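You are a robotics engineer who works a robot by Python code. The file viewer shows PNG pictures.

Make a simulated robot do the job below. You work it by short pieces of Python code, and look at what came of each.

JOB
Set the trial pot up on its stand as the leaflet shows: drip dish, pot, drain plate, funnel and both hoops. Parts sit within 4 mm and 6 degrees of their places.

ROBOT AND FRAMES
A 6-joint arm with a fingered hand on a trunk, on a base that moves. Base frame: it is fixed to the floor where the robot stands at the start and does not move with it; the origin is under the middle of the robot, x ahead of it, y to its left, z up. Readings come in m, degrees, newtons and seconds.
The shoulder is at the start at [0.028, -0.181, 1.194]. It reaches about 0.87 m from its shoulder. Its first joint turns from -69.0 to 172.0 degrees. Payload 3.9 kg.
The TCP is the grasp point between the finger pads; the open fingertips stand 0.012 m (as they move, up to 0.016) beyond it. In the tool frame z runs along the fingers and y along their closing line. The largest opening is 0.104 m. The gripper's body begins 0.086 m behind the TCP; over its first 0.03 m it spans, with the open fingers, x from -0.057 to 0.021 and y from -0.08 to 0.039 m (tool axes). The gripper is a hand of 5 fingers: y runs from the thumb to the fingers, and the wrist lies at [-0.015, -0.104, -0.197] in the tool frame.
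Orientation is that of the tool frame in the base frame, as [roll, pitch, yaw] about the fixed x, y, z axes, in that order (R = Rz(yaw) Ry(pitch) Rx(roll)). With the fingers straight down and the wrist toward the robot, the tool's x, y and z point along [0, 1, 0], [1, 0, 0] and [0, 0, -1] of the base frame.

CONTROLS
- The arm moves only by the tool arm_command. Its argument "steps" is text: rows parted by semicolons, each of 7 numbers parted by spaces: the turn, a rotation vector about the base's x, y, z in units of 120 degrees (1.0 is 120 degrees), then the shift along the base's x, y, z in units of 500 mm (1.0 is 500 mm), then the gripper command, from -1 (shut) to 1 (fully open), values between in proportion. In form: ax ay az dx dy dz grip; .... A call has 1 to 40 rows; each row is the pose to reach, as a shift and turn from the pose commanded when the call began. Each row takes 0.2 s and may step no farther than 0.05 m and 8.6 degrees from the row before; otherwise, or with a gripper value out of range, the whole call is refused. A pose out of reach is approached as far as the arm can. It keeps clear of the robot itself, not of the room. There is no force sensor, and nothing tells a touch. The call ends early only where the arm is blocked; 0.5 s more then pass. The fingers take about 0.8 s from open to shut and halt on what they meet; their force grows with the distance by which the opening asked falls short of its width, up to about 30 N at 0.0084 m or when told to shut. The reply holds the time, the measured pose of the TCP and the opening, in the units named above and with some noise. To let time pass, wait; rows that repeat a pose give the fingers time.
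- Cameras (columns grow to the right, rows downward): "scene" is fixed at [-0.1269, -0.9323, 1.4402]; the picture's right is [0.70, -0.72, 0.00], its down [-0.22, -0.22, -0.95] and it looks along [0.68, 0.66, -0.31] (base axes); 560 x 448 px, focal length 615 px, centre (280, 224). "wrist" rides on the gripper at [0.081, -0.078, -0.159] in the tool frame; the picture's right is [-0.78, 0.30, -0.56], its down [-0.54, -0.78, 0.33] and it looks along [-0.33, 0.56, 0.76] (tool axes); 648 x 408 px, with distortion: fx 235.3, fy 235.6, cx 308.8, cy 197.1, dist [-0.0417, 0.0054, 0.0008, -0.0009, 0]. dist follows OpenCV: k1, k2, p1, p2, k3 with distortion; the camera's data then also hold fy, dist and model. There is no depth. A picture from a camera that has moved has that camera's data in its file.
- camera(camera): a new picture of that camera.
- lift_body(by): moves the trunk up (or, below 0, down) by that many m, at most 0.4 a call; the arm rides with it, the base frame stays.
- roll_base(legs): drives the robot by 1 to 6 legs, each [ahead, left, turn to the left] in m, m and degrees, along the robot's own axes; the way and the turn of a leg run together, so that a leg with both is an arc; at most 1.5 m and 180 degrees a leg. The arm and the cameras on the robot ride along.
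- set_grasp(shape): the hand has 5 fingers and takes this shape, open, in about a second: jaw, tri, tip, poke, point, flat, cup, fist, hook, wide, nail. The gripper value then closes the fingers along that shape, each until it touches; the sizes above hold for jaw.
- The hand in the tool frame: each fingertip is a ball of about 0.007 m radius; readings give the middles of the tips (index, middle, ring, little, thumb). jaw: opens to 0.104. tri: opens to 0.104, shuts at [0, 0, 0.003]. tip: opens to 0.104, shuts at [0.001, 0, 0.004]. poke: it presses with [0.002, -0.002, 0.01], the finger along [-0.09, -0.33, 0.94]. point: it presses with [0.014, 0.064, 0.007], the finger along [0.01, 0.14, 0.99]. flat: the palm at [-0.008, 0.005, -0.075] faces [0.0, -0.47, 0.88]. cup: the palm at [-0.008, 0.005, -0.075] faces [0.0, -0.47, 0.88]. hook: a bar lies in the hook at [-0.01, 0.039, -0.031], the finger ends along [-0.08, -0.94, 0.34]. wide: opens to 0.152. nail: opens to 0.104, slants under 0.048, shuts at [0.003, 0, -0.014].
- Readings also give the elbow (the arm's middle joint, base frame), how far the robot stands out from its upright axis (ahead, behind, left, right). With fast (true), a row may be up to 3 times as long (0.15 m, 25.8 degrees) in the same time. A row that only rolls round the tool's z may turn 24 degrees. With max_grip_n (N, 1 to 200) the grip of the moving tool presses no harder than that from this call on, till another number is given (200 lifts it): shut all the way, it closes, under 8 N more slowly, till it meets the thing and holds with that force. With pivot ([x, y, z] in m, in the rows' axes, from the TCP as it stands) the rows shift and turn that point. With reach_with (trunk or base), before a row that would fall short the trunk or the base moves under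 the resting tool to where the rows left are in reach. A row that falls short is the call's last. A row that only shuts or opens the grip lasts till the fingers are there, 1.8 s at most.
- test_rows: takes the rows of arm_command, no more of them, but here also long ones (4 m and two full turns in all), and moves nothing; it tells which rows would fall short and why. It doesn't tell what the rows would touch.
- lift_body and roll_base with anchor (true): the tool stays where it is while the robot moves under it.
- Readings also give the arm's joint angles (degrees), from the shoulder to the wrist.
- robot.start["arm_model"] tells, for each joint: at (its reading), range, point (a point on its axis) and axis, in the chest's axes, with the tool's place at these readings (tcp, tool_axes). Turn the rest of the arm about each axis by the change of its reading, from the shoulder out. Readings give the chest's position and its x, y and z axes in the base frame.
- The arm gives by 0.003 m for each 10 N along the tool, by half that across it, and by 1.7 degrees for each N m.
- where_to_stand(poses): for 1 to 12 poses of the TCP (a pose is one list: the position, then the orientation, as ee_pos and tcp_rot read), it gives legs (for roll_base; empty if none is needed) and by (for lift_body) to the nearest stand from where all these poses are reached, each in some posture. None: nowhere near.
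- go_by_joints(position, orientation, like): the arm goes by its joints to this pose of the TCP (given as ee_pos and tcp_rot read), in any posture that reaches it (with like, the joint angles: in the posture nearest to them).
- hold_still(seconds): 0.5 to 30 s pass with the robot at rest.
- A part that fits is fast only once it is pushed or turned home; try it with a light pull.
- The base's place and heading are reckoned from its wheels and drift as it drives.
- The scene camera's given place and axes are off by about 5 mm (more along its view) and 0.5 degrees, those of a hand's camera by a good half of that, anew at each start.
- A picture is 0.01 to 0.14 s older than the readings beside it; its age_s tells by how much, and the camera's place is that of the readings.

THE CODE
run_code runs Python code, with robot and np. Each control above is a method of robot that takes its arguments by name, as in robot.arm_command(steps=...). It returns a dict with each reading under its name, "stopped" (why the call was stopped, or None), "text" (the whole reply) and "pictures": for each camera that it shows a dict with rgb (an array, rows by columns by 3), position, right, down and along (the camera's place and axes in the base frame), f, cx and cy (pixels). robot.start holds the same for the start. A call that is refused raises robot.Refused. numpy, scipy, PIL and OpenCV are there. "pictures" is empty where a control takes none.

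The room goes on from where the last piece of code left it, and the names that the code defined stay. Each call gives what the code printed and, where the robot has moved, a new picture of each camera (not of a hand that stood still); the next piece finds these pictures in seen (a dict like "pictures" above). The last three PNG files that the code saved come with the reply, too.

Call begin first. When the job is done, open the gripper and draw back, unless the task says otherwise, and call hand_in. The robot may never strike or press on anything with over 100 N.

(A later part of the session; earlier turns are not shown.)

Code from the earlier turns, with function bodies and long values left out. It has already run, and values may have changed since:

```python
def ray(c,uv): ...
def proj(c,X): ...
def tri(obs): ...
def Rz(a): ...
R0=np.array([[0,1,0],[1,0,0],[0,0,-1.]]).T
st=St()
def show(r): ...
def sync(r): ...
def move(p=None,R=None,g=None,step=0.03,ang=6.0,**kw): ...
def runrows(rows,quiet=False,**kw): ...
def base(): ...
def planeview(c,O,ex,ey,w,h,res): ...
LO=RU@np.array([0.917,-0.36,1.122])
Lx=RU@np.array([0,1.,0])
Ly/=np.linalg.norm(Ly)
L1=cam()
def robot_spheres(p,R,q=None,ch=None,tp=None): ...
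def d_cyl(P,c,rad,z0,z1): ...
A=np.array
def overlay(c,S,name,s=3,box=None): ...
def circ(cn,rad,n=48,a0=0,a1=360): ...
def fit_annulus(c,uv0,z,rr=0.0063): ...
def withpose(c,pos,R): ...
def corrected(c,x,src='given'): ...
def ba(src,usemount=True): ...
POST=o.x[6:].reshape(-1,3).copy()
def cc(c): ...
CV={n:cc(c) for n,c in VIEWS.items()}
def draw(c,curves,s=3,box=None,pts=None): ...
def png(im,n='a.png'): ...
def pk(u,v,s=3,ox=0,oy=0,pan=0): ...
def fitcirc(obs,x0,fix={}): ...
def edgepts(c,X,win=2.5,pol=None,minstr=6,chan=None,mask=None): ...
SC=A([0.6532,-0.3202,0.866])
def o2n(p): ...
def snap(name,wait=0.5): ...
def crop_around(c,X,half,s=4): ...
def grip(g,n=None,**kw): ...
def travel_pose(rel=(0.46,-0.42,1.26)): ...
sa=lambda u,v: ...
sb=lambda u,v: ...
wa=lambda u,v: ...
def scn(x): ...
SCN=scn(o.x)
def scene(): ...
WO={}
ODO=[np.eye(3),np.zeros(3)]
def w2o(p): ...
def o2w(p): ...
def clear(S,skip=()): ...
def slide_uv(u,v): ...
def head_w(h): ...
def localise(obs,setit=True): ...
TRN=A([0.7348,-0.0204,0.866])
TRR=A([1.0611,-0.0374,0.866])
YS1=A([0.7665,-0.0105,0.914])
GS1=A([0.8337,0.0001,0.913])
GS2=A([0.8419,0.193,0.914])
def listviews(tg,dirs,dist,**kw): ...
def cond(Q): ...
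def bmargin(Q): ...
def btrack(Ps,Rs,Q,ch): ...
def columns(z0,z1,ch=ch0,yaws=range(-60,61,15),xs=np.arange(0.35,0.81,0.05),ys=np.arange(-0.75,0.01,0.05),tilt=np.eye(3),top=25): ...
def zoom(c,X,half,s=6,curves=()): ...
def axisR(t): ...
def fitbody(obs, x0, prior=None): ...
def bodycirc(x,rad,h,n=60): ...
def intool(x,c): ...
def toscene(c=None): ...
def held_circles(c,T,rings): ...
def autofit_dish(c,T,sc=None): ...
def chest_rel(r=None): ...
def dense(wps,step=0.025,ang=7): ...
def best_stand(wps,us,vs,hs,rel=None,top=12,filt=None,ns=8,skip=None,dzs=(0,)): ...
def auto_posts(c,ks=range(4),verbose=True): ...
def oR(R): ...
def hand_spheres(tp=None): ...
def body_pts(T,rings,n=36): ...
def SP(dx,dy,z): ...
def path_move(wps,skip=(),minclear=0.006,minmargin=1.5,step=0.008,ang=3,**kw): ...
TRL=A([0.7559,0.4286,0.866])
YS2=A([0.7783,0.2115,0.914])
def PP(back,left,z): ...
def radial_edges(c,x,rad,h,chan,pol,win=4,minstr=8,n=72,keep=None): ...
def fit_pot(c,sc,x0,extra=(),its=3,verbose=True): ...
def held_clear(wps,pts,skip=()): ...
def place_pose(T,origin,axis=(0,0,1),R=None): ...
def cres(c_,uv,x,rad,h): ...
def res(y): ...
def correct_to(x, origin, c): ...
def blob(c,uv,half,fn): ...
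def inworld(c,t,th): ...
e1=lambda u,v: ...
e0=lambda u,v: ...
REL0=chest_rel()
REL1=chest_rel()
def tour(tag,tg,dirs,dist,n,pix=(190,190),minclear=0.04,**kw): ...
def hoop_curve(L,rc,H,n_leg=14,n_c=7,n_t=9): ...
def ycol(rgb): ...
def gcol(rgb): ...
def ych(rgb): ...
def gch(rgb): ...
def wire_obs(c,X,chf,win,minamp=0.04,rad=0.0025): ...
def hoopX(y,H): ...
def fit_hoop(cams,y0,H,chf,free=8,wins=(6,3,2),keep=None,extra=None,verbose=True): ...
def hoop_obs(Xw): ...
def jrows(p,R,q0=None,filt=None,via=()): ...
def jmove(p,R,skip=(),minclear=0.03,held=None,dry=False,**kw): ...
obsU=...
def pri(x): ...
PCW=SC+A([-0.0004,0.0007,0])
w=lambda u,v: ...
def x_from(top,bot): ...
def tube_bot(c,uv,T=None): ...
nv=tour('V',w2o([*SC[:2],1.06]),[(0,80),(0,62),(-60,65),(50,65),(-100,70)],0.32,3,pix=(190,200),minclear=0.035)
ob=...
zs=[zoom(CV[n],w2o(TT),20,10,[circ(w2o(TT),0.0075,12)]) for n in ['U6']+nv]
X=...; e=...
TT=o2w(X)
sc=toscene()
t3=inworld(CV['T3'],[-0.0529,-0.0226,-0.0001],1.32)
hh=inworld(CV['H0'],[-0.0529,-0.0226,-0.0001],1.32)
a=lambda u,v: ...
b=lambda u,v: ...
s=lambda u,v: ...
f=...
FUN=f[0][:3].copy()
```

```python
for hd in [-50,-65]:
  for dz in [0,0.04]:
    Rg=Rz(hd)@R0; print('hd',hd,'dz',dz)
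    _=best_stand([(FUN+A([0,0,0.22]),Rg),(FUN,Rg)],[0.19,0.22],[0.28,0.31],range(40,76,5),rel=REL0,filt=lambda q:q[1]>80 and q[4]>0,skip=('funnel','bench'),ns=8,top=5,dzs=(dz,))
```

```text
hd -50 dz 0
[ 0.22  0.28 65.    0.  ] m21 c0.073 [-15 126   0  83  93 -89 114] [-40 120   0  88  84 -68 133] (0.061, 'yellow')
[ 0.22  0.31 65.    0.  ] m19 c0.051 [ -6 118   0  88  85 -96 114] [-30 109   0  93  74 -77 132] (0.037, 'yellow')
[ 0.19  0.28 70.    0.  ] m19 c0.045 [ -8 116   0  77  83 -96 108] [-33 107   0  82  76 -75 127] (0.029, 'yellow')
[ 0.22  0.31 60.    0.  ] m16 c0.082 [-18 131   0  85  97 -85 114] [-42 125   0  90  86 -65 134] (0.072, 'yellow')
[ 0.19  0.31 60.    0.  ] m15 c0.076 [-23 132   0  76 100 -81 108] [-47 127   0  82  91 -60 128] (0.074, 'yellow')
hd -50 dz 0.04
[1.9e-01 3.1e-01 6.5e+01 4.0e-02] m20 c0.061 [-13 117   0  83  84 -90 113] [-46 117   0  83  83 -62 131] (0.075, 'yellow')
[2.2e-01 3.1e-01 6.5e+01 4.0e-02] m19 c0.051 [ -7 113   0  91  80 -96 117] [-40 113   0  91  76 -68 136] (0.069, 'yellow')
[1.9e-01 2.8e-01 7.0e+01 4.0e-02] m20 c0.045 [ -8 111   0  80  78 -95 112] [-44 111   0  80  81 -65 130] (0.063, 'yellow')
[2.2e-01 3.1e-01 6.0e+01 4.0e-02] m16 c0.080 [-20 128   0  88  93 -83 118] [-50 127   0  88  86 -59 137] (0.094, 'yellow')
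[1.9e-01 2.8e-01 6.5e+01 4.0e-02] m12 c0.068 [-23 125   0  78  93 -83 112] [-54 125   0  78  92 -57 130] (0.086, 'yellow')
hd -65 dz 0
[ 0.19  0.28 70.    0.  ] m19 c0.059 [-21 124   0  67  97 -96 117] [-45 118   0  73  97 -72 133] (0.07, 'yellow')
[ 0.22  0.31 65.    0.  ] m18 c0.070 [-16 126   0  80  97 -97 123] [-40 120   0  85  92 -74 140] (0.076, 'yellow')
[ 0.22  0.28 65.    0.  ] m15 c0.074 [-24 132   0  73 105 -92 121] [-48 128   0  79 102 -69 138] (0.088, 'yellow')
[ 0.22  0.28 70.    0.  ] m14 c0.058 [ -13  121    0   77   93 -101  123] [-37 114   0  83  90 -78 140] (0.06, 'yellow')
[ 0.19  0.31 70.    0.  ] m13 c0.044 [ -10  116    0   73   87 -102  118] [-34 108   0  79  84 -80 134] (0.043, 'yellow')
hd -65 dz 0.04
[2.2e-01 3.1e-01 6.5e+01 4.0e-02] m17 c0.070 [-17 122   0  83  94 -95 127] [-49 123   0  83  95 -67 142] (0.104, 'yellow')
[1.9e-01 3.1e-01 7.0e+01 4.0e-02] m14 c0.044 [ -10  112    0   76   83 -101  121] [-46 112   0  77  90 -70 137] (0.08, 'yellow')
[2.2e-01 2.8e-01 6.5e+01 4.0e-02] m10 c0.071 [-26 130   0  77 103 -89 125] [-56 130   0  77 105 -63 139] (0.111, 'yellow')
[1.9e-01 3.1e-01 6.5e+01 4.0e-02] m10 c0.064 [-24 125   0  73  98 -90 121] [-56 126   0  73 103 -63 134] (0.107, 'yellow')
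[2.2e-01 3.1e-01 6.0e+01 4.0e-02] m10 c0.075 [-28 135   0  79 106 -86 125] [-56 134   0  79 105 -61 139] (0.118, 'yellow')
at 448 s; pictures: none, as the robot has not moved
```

```python
b=base(); Hb=Rz(b[2]); pc=np.r_[b[:2],0]+Hb@A([0.47,-0.54,1.335]); Rcarry=Hb@Rz(-55)@R0
jmove(pc,Rcarry)
head_w(63); slide_uv(0.21,0.29)
r=robot.lift_body(by=-0.09); sync(r); show(r)
c=snap('F0')
TRF=A([1.0796,0.4083,0.867])
png(draw(c,[w2o([TRL,TRN,TRR,YS1,YS2,GS1,GS2,TRF]),w2o(circ(FUN,0.0243,16))],2.5))
```

```text
jmove n 3 margin 10 cond 0.085 (0.135, 'tube') [-10. 137.   0.  95. 100. -60.  72.] zmin 1.260
t 449.7 pos [0.6209, -0.316, 1.3347] rot [180.0, 0.1, 40.7] open 0.0447 J [-9.8, 137.2, 0.0, 95.3, 99.9, -60.4, 72.8] base [0.0989, 0.174, 5.7] stopped None
t 452.9 pos [0.7905, 0.3618, 1.333] rot [-179.9, 0.2, 99.3] open 0.0447 J [-9.9, 137.2, 0.0, 95.1, 100.0, -60.5, 72.6] base [0.1038, 0.173, 64.6] stopped None
t 454.8 pos [0.8907, 0.4185, 1.3331] rot [-179.8, 0.2, 99.3] open 0.0447 J [-9.9, 137.3, 0.0, 95.2, 100.1, -60.5, 72.6] base [0.2037, 0.2329, 64.1] stopped None
t 456.6 pos [0.8882, 0.4193, 1.2455] rot [180.0, 0.2, 99.3] open 0.0447 J [-4.9, 135.5, 0.0, 97.1, 98.3, -62.4, 73.0] base [0.2035, 0.2328, 64.0] stopped None
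at 457 s; pictures: scene, wrist, a.png
```

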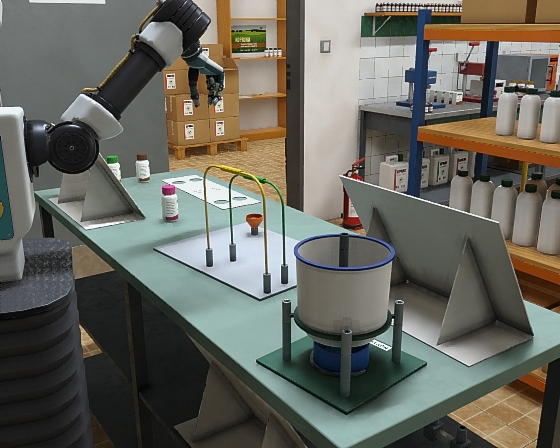

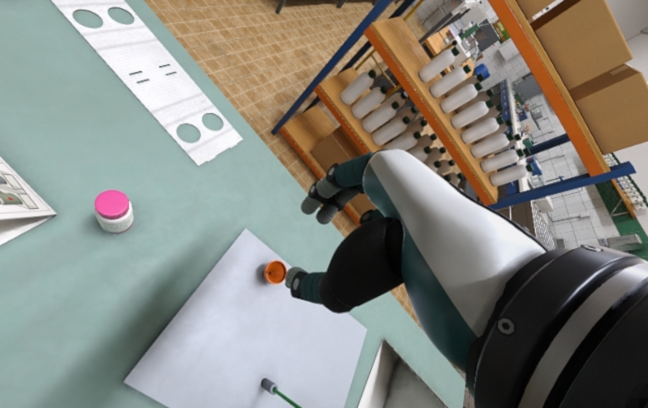

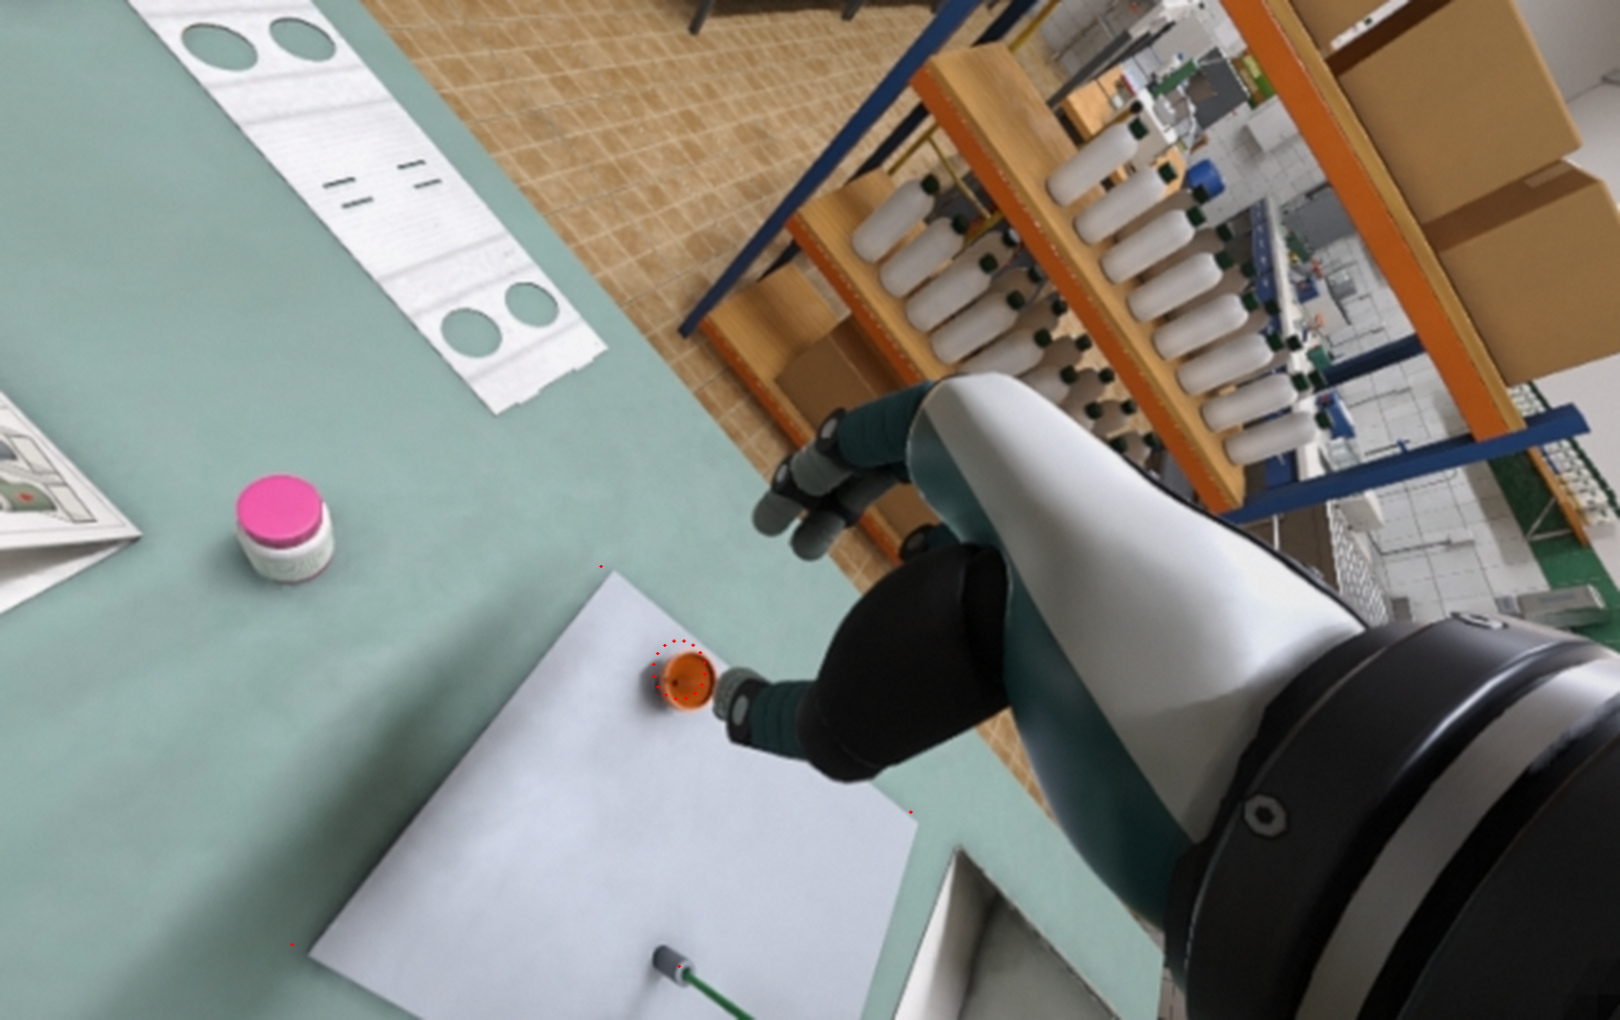

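```python
localise([(c,TRL,wa(309,955)),(c,TRR,wa(918,823)),(c,FUN,wa(689,681)),(c,GS2,wa(684,973))])
RF=oR(Rz(-50)@R0)
path_move([(w2o(FUN+A([-0.02,0.02,0.2])),RF)],minclear=0.04,step=0.025,ang=6); snap('F1')
grip(0.45)
path_move([(w2o(FUN+A([0,0,0.1])),RF)],minclear=0.04,step=0.02); snap('F2')
path_move([(w2o(FUN+A([0,0,0.035])),RF)],minclear=0.015,step=0.012); snap('F3')
ORG=[1.0,-0.3,-0.7]
x=np.r_[w2o(FUN),0,0]
for it in range(2):
    o_=[(CV[n],uv) for n in ['F1','F2','F3'] for uv in radial_edges(CV[n],x,0.0245,0,ORG,-1,win=[5,2.5][it],minstr=8,n=36)]
    f=fitcirc(o_,[*x[:3],0.0245]); print(len(o_),f[0].round(4),round(f[1],2),o2w(f[0][:3]).round(4)); x[:3]=f[0][:3]
zs=[zoom(CV[n],x[:3],35,8,[circ(x[:3],f[0][3],24)]) for n in ['F1','F2','F3']]; print([z_[1] for z_ in zs]); png(np.hstack([z_[0] for z_ in zs]))
```

```text
odo [-0.0532 -0.0273 -0.0013] 1.46 res [-0.7 -0.4 -0.5 -0.5  0.5 -0.3  1.9  1.5 -0.6]
margin 13 maxstep 4 clear (0.175, 'green') end [-24. 129.   0.  87.  95. -82. 121.]
t 459.5 pos [0.944, 0.3283, 1.1207] rot [180.0, 0.2, 41.4] open 0.0447 J [-23.4, 129.0, 0.0, 88.0, 95.1, -82.3, 121.3] base [0.2035, 0.2328, 64.0] stopped None
t 461.6 pos [0.9445, 0.3282, 1.1205] rot [179.9, 0.1, 41.5] open 0.0727 J [-23.5, 129.0, 0.0, 87.8, 95.1, -82.2, 121.1] base [0.2035, 0.2328, 64.0] stopped None
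margin 19 maxstep 2 clear (0.09, 'funnel') end [-34. 123.   0.  87.  88. -73. 126.]
t 463.3 pos [0.9635, 0.3073, 1.019] rot [179.9, 0.1, 41.5] open 0.0727 J [-33.7, 122.5, 0.0, 87.3, 87.9, -73.5, 126.4] base [0.2035, 0.2328, 64.0] stopped None
margin 21 maxstep 2 clear (0.029, 'funnel') end [-45. 124.   0.  85.  89. -64. 131.]
t 465.5 pos [0.9645, 0.308, 0.9559] rot [179.9, 0.1, 41.5] open 0.0727 J [-44.7, 124.1, 0.0, 85.7, 88.2, -64.6, 131.5] base [0.2035, 0.2328, 64.0] stopped None
108 [0.964  0.3099 0.9253 0.0258] 0.91 [1.0255 0.3112 0.9266]
105 [0.964  0.3103 0.9271 0.0252] 0.57 [1.0255 0.3115 0.9284]
[(203, 212), (223, 221), (252, 211)]
at 466 s; pictures: scene, wrist, a.png
```

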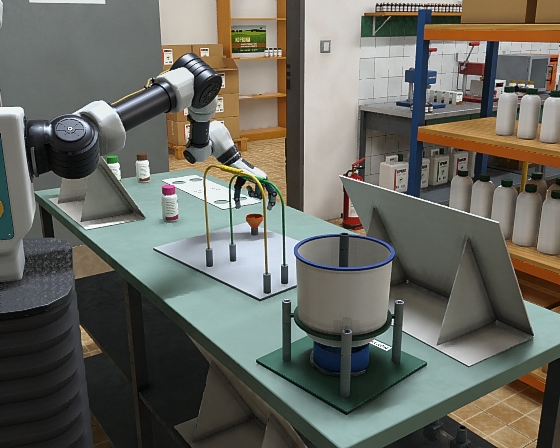

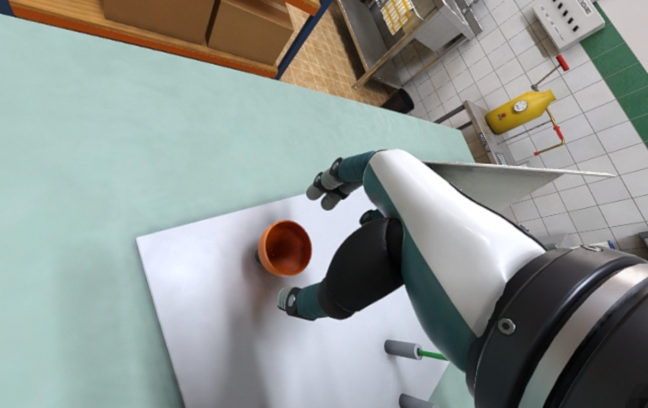

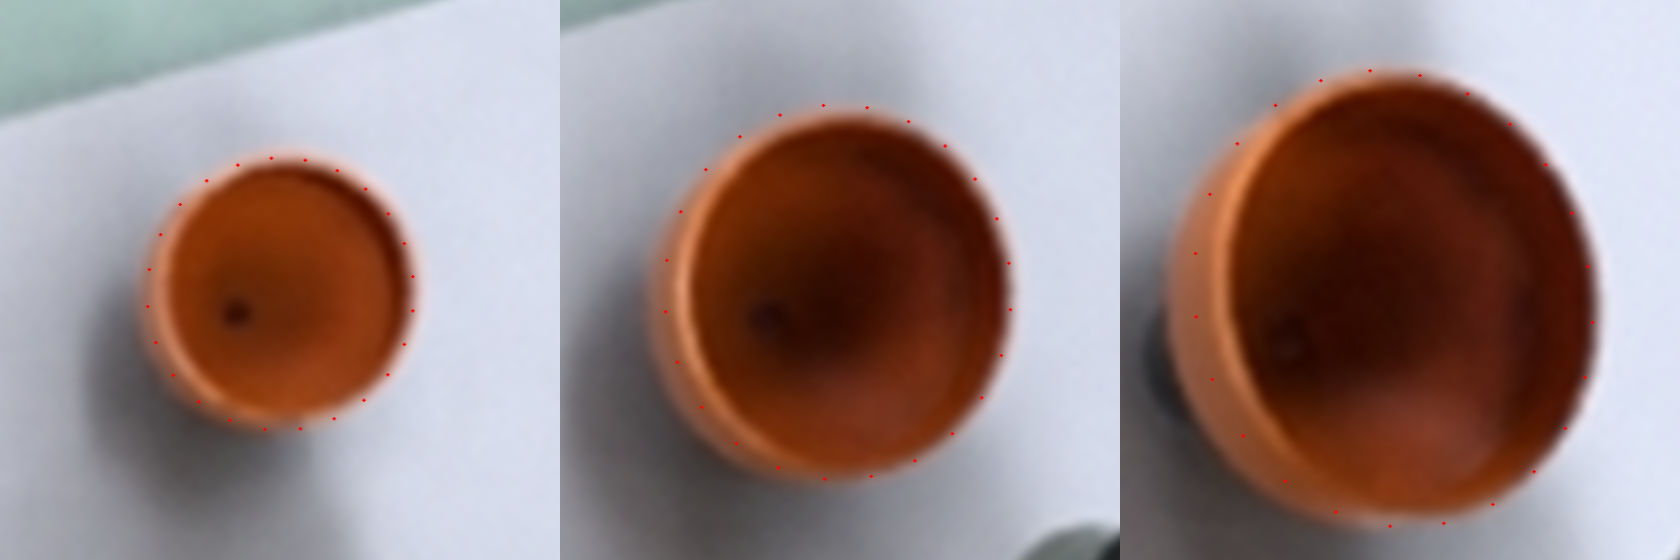

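```python
q_=lambda k,u,v:(CV['F%d'%(k+1)],pk(u,v,8,*zs[k][1],560*k))
f=fitcirc([q_(0,160,290),q_(0,285,156),q_(0,416,290),q_(0,275,421),q_(1,683,295),q_(1,845,113),q_(1,1012,290),q_(1,840,475),q_(2,1221,280),q_(2,1400,73),q_(2,1599,300),q_(2,1410,518),q_(2,1262,135),q_(2,1270,440)],[*x[:3],0.024]); print(f)
print(tri([q_(0,236,313),q_(1,767,319),q_(2,1291,345)]))
print(fitcirc([q_(2,1168,300),q_(2,1215,460),q_(1,647,305)],[*f[0][:2],0.913,0.0247],{0:f[0][0],1:f[0][1],3:0.0247}))
sc=toscene(); print(proj(sc,f[0][:3]),pk(331,224,20,238,205), st.last['ee_pos'],st.p)
```

```text
(array([0.9635839 , 0.31014196, 0.92995983, 0.02416383]), np.float64(0.3624780866464466))
(array([0.96337567, 0.31205486, 0.90127758]), [array([-0.2,  0.7]), array([ 0.1, -0. ]), array([ 0.1, -1.1])])
(array([0.9635839 , 0.31014196, 0.91737307, 0.0247    ]), np.float64(0.45674095862411307))
[[253.42211051 212.73131562]] [254.075 215.725] [0.9642, 0.3079, 0.9559] [0.96273787 0.3088598  0.95766179]
at 466 s; pictures: none, as the robot has not moved
```

```python
zs2=[zoom(CV[n],w2o(TRF),15,10) for n in ['F0','F1','F2','F3']]; print([z_[1] for z_ in zs2]); png(np.hstack([z_[0] for z_ in zs2]))
c=CV['F3']; T=c['ee']+c['tips']@c['Rt'].T
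overlay(sc,robot_spheres(c['ee'],c['Rt']),'b.png',10,(205,150,285,240))
```

```text
[(229, 215), (135, 231), (124, 238), (125, 228)]
at 466 s; pictures: a.png, b.png
```

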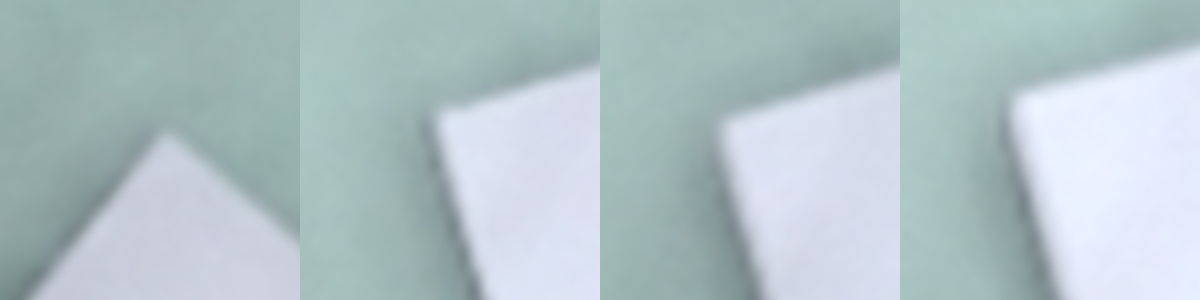

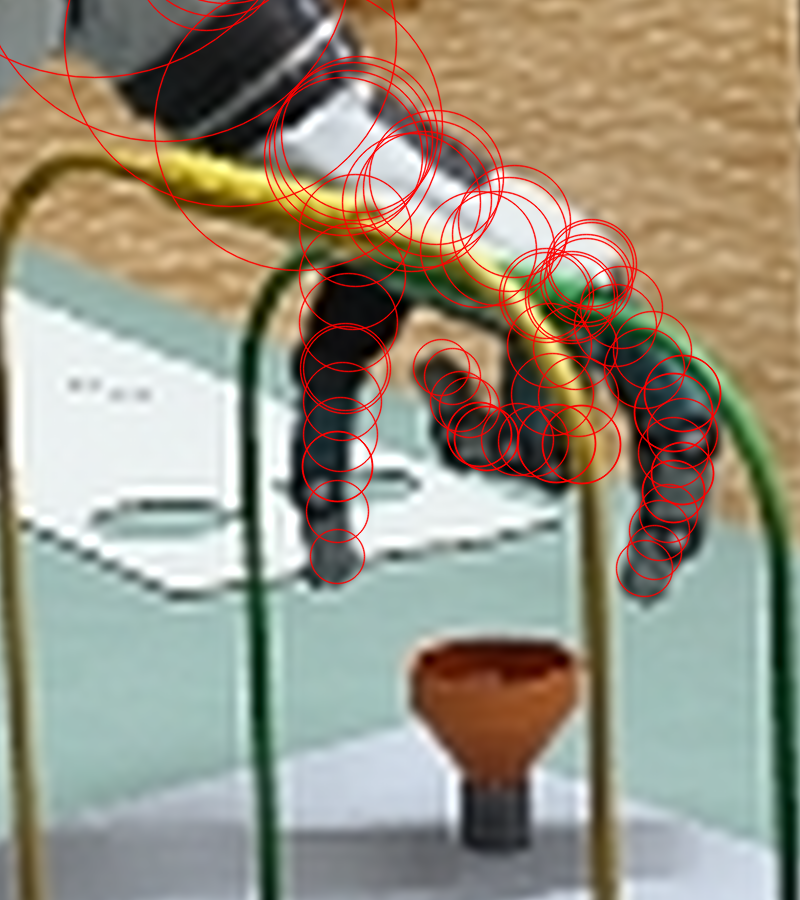

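```python
import inspect
c=snap('fn10'); s=toscene()
print(c['ee'],c['tips'], st.p)
F=A([0.9636,0.3101,0.924])
cur=[circ(F,0.025),circ(F-[0,0,0.011],0.025)]
png(draw(c,cur,2.5),'a.png')
im,o=zoom(s,F,50,10,cur+[c['tips']]); png(im,'b.png'); print(o)
print(w2o(FUN))
```

```text
[0.9641 0.3079 0.9559] [[ 0.0095  0.0451  0.004 ]
 [-0.0089  0.0441  0.0034]
 [-0.0253 -0.0073 -0.0564]
 [-0.0361 -0.0087 -0.0617]
 [-0.0012 -0.045   0.0033]] [0.96273787 0.3088598  0.95766179]
(203, 164)
[0.96273787 0.3088598  0.92266179]
at 467 s; pictures: scene, wrist, a.png, b.png
```

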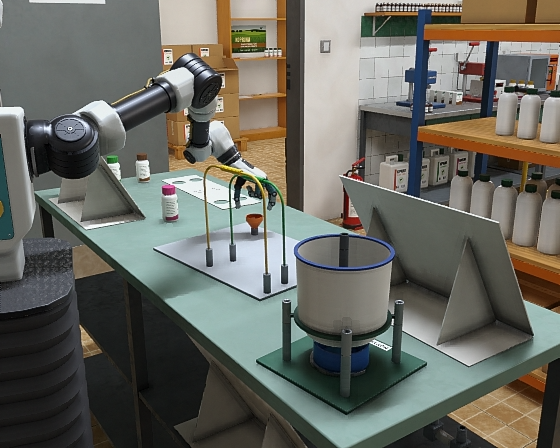

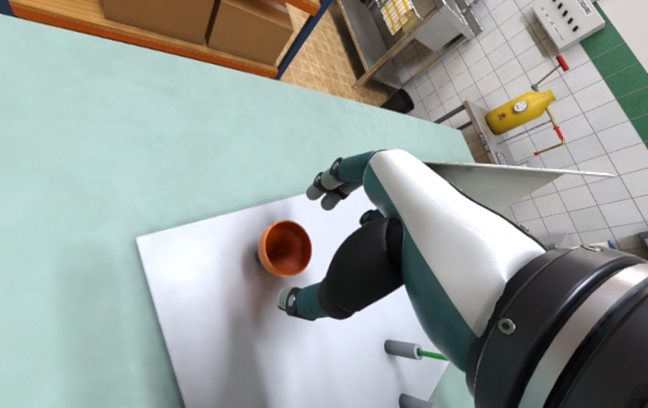

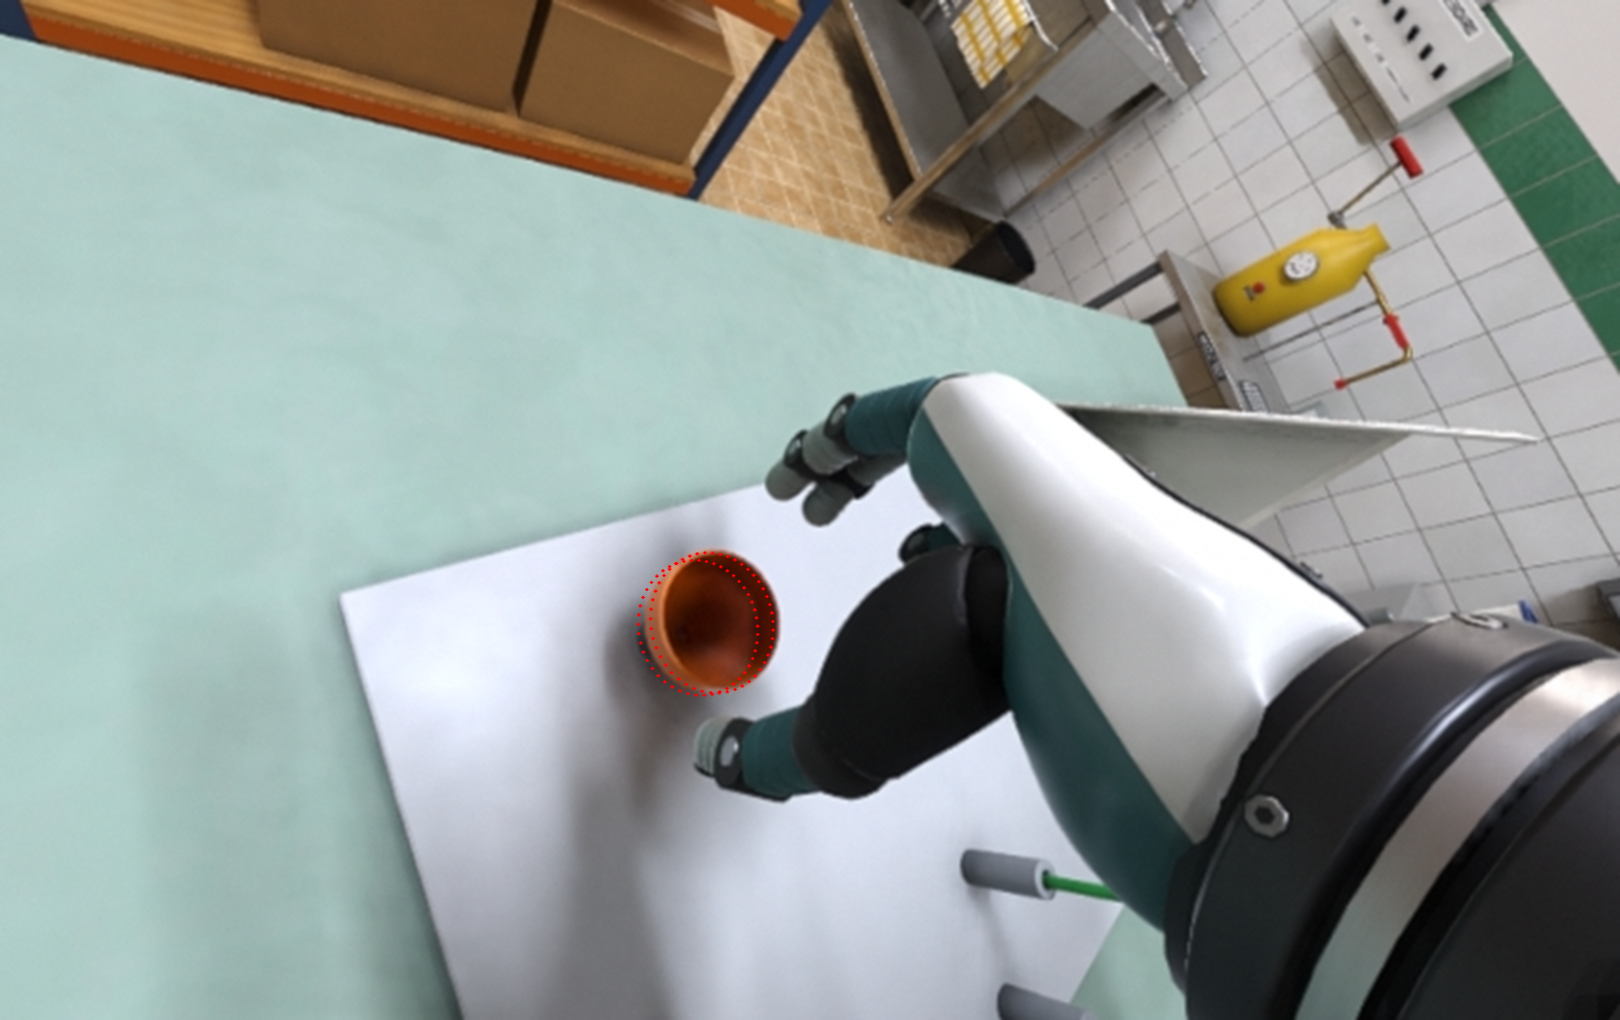

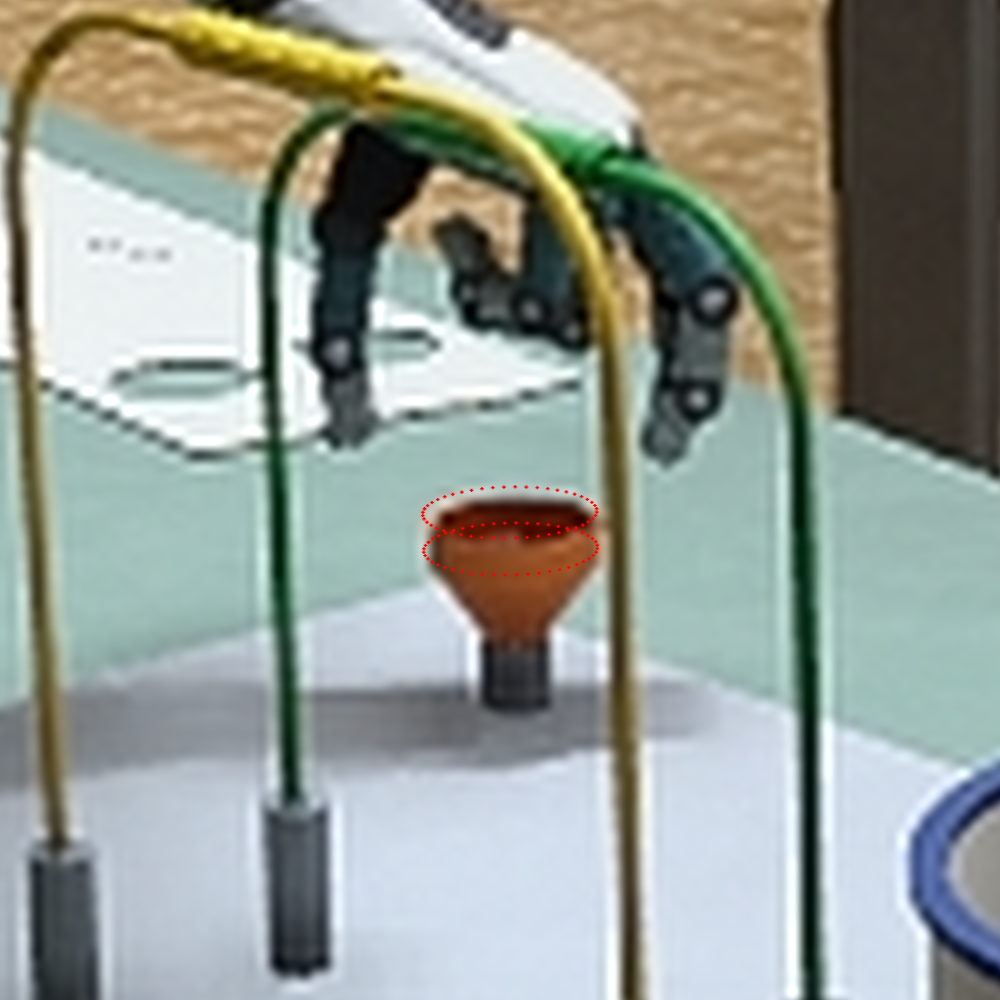

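```python
im,o=zoom(c,F,40,12); png(im,'a.png'); print(o)
tips=st.p+c['tips']@st.R.T
im,o=zoom(s,F+[0,0,0.01],32,16,[tips[[0,1,4]]]); png(im,'b.png'); print(o)
print(st.last['text'][:1500])
```

```text
(245, 207)
(221, 179)
time: 466.5
ee_pos: [0.9641, 0.3079, 0.9559]
tcp_rot: [179.9, 0.1, 41.5]
opening: 0.0727
shape: tri
fingertips: [[0.0095, 0.0451, 0.004], [-0.0089, 0.0441, 0.0034], [-0.0253, -0.0073, -0.0564], [-0.0361, -0.0087, -0.0617], [-0.0012, -0.045, 0.0033]]
joint angles: [-44.7, 124.1, 0.0, 85.7, 88.2, -64.6, 131.5]
elbow: [0.6892, 0.1937, 1.3279]
trunk travel left (down, up): [-0.328, 0.129]
robot x, y, heading: [0.2035, 0.2328, 64.0]
stands out: [0.48, 0.308, 0.295, 0.722]
chest position: [0.1979, 0.2124, 1.2247]
chest axes: [[0.4323, 0.9006, -0.0456], [-0.9014, 0.4329, 0.0042], [0.0236, 0.0393, 0.9989]]
at 467 s; pictures: a.png, b.png
```

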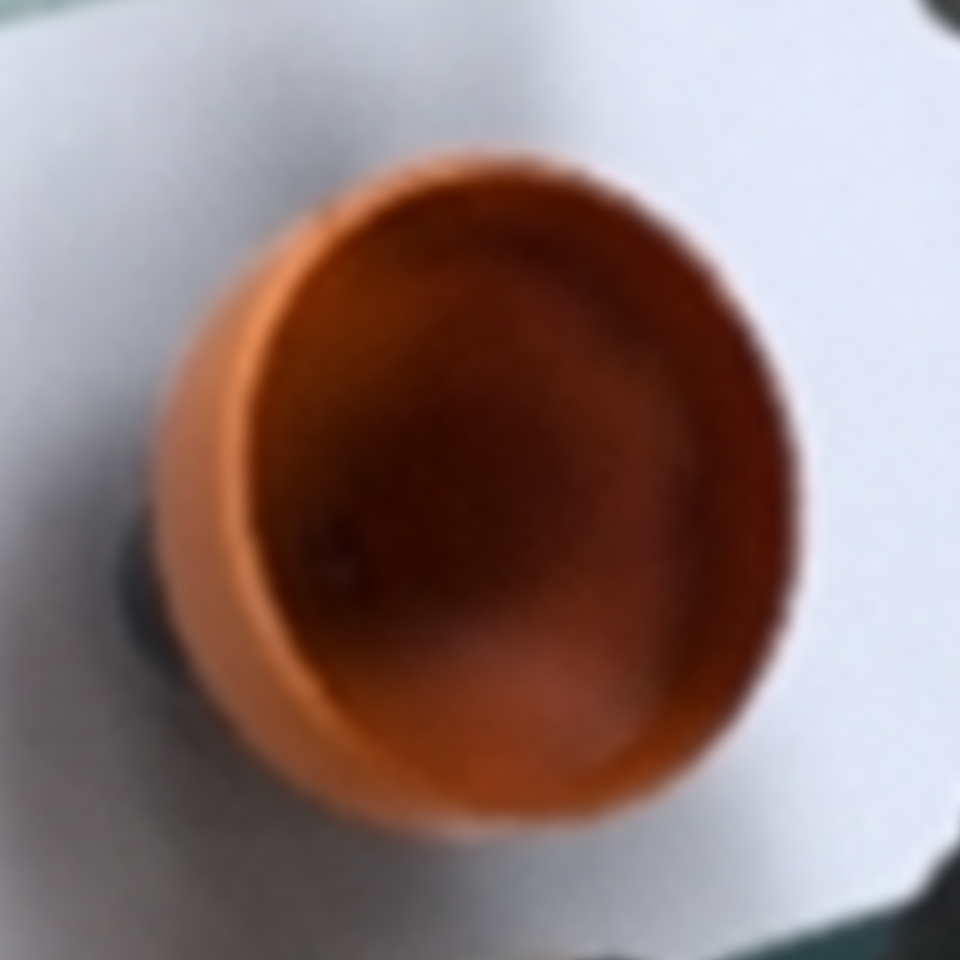

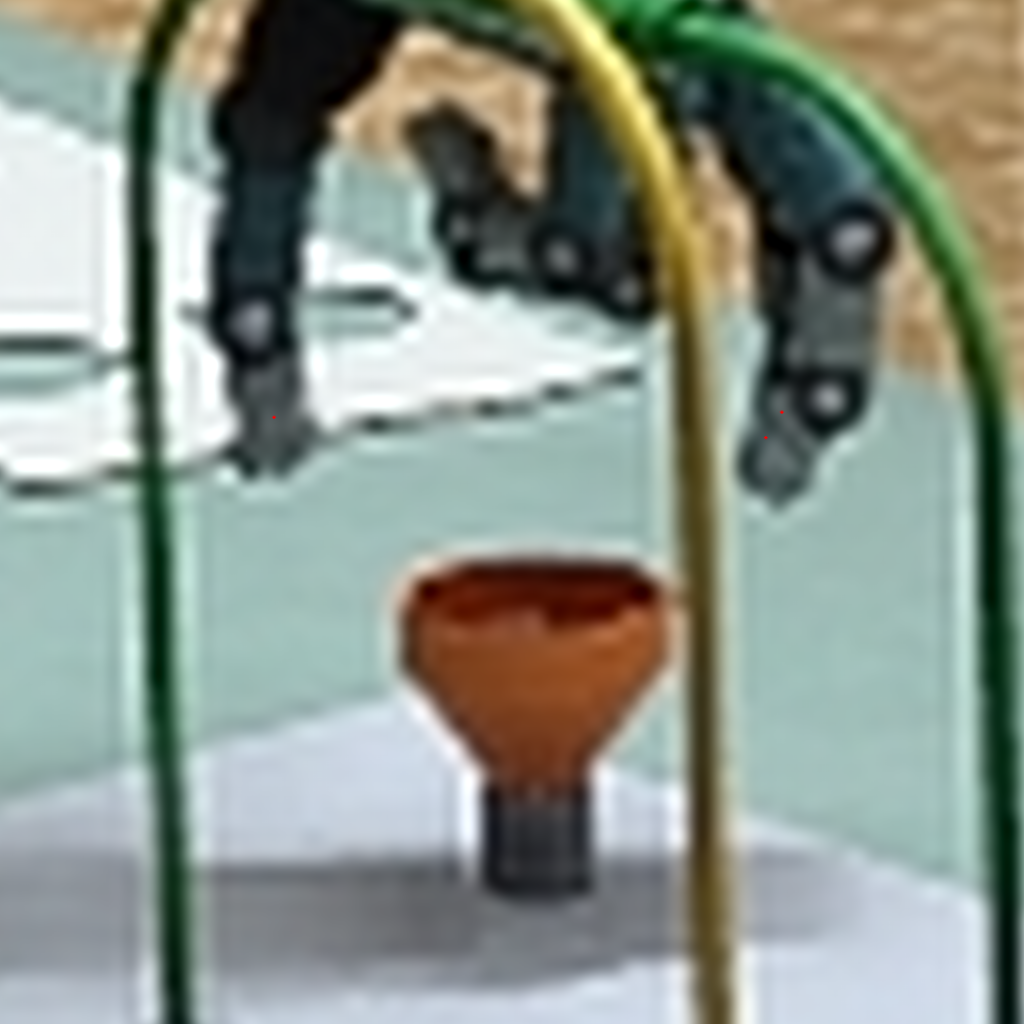

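```python
q=lambda u,v:pk(u,v,12,245,207)
outer=[q(*p) for p in [(500,153),(600,178),(700,250),(775,370),(803,500),(788,620),(725,740),(630,812),(540,828),(222,480),(240,330),(320,212),(255,630),(330,745)]]
for z in (0.920,0.924,0.928):
    x,e=fitcirc([(c,u) for u in outer],[0.9636,0.3101,z,0.024],{2:z}); print(x.round(4),e, intool(np.r_[x[:3],0,0],c)[0].round(4))
```

```text
[0.9634 0.3045 0.92   0.0259] 0.19390648589241175 [-0.0027  0.002   0.0359]
[0.9636 0.3069 0.924  0.0254] 0.19390648054281678 [-0.001   0.0003  0.0319]
[0.9638 0.3093 0.928  0.0249] 0.1939064763315594 [ 0.0008 -0.0013  0.0279]
at 467 s; pictures: none, as the robot has not moved
```

```python
p=st.p+A([0,0,-0.033])
move(p,step=0.008)
grip(0.12,3,max_grip_n=200)
c=snap('fn11'); s=toscene()
print(c['ee'],st.p,c['tips'],st.last['opening'])
F=A([0.9636,0.3069,0.924])
im,o=zoom(c,F,70,7,[circ(F,0.0254)]); png(im,'a.png'); print(o)
im,o=zoom(s,F+[0,0,0.01],32,16); png(im,'b.png'); print(o)
```

```text
t 468.0 pos [0.9644, 0.3075, 0.9224] rot [179.9, 0.1, 41.5] open 0.0727 J [-51.2, 125.8, 0.0, 83.9, 89.3, -59.5, 133.8] base [0.2035, 0.2328, 64.0] stopped None
t 469.1 pos [0.9643, 0.3075, 0.9226] rot [179.9, 0.1, 41.5] open 0.057 J [-51.2, 125.8, 0.0, 83.9, 89.3, -59.5, 133.8] base [0.2035, 0.2328, 64.0] stopped None
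[0.9643 0.3075 0.9226] [0.96273787 0.3088598  0.92466179] [[ 0.0091  0.0355  0.0043]
 [-0.0083  0.0362  0.0033]
 [-0.0253 -0.0073 -0.0564]
 [-0.0367 -0.0088 -0.0621]
 [ 0.0003 -0.0374  0.003 ]] 0.057
(238, 170)
(222, 179)
at 470 s; pictures: scene, wrist, a.png, b.png
```

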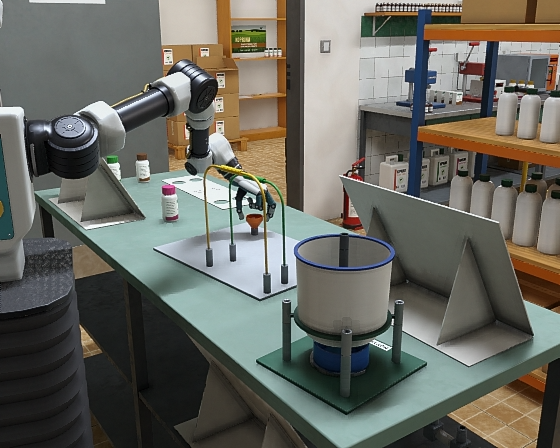

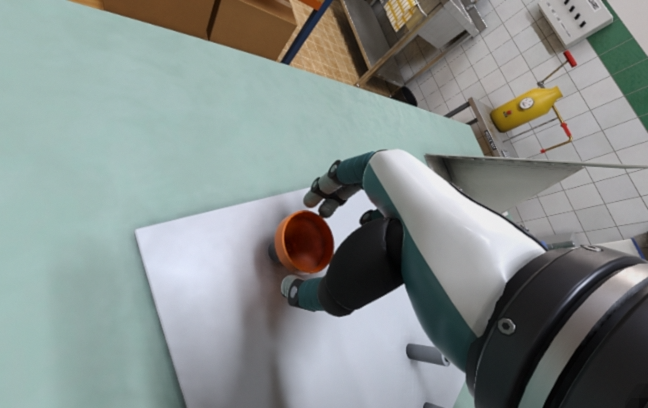

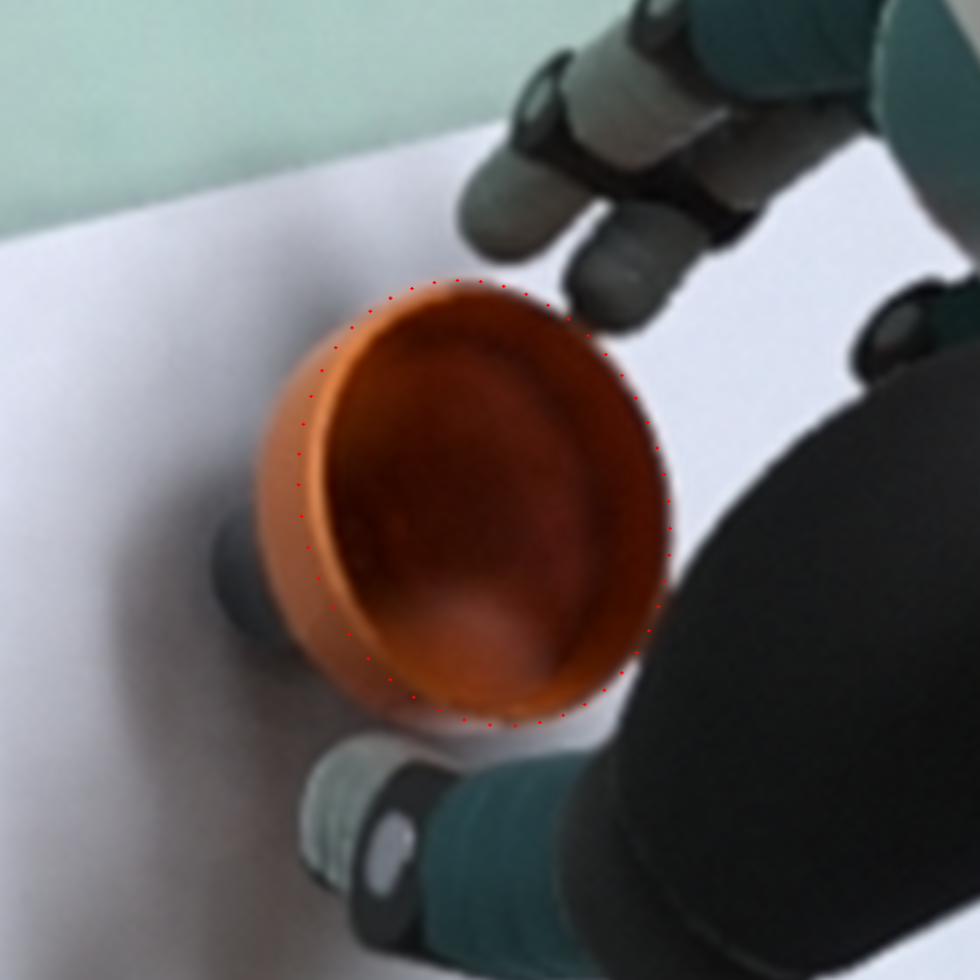

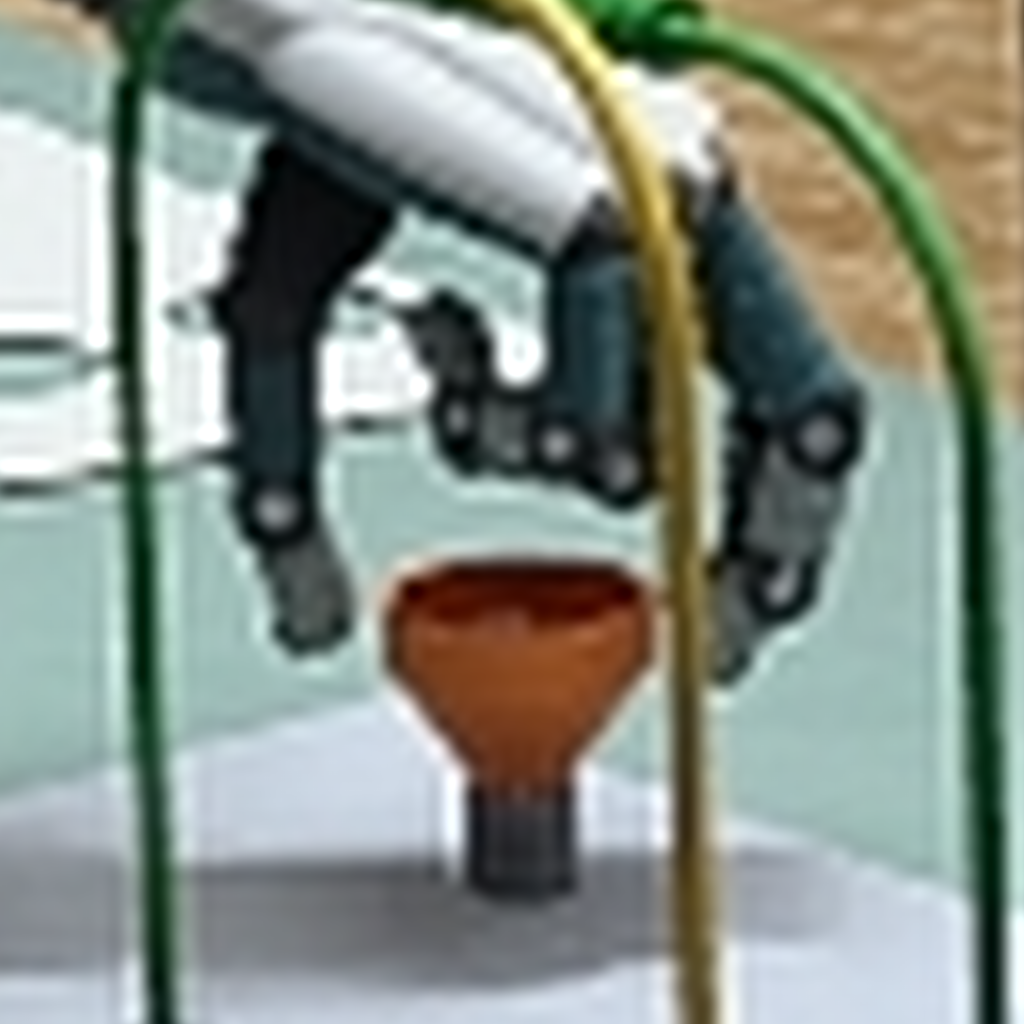

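```python
move(st.p+A([0,0,-0.0015]),step=0.008)
runrows([(st.p,st.R,g) for g in (0.04,-0.04,-0.12,-0.18,-0.18,-0.18)])
c=snap('fn12'); s=toscene()
print(c['ee'],st.p,c['tips'],st.last['opening'])
im,o=zoom(c,F,70,7,[circ(F,0.0254)]); png(im,'a.png'); print(o)
im,o=zoom(s,F+[0,0,0.01],32,16); png(im,'b.png'); print(o)
```

```text
t 470.1 pos [0.9638, 0.3073, 0.9195] rot [179.9, 0.1, 41.5] open 0.057 J [-51.3, 125.8, 0.0, 83.9, 89.3, -59.4, 133.9] base [0.2035, 0.2328, 64.0] stopped None
t 471.9 pos [0.964, 0.308, 0.9198] rot [179.9, 0.1, 41.5] open 0.0442 J [-51.5, 126.1, 0.0, 83.7, 89.5, -59.3, 133.8] base [0.2035, 0.2328, 64.0] stopped None
[0.9639 0.308  0.9199] [0.96273787 0.3088598  0.92316179] [[ 0.0097  0.031   0.0042]
 [-0.0094  0.0306  0.0034]
 [-0.0248 -0.0047 -0.0637]
 [-0.0378 -0.0066 -0.0684]
 [ 0.0018 -0.0294  0.003 ]] 0.044
(240, 168)
(222, 179)
at 472 s; pictures: scene, wrist, a.png, b.png
```

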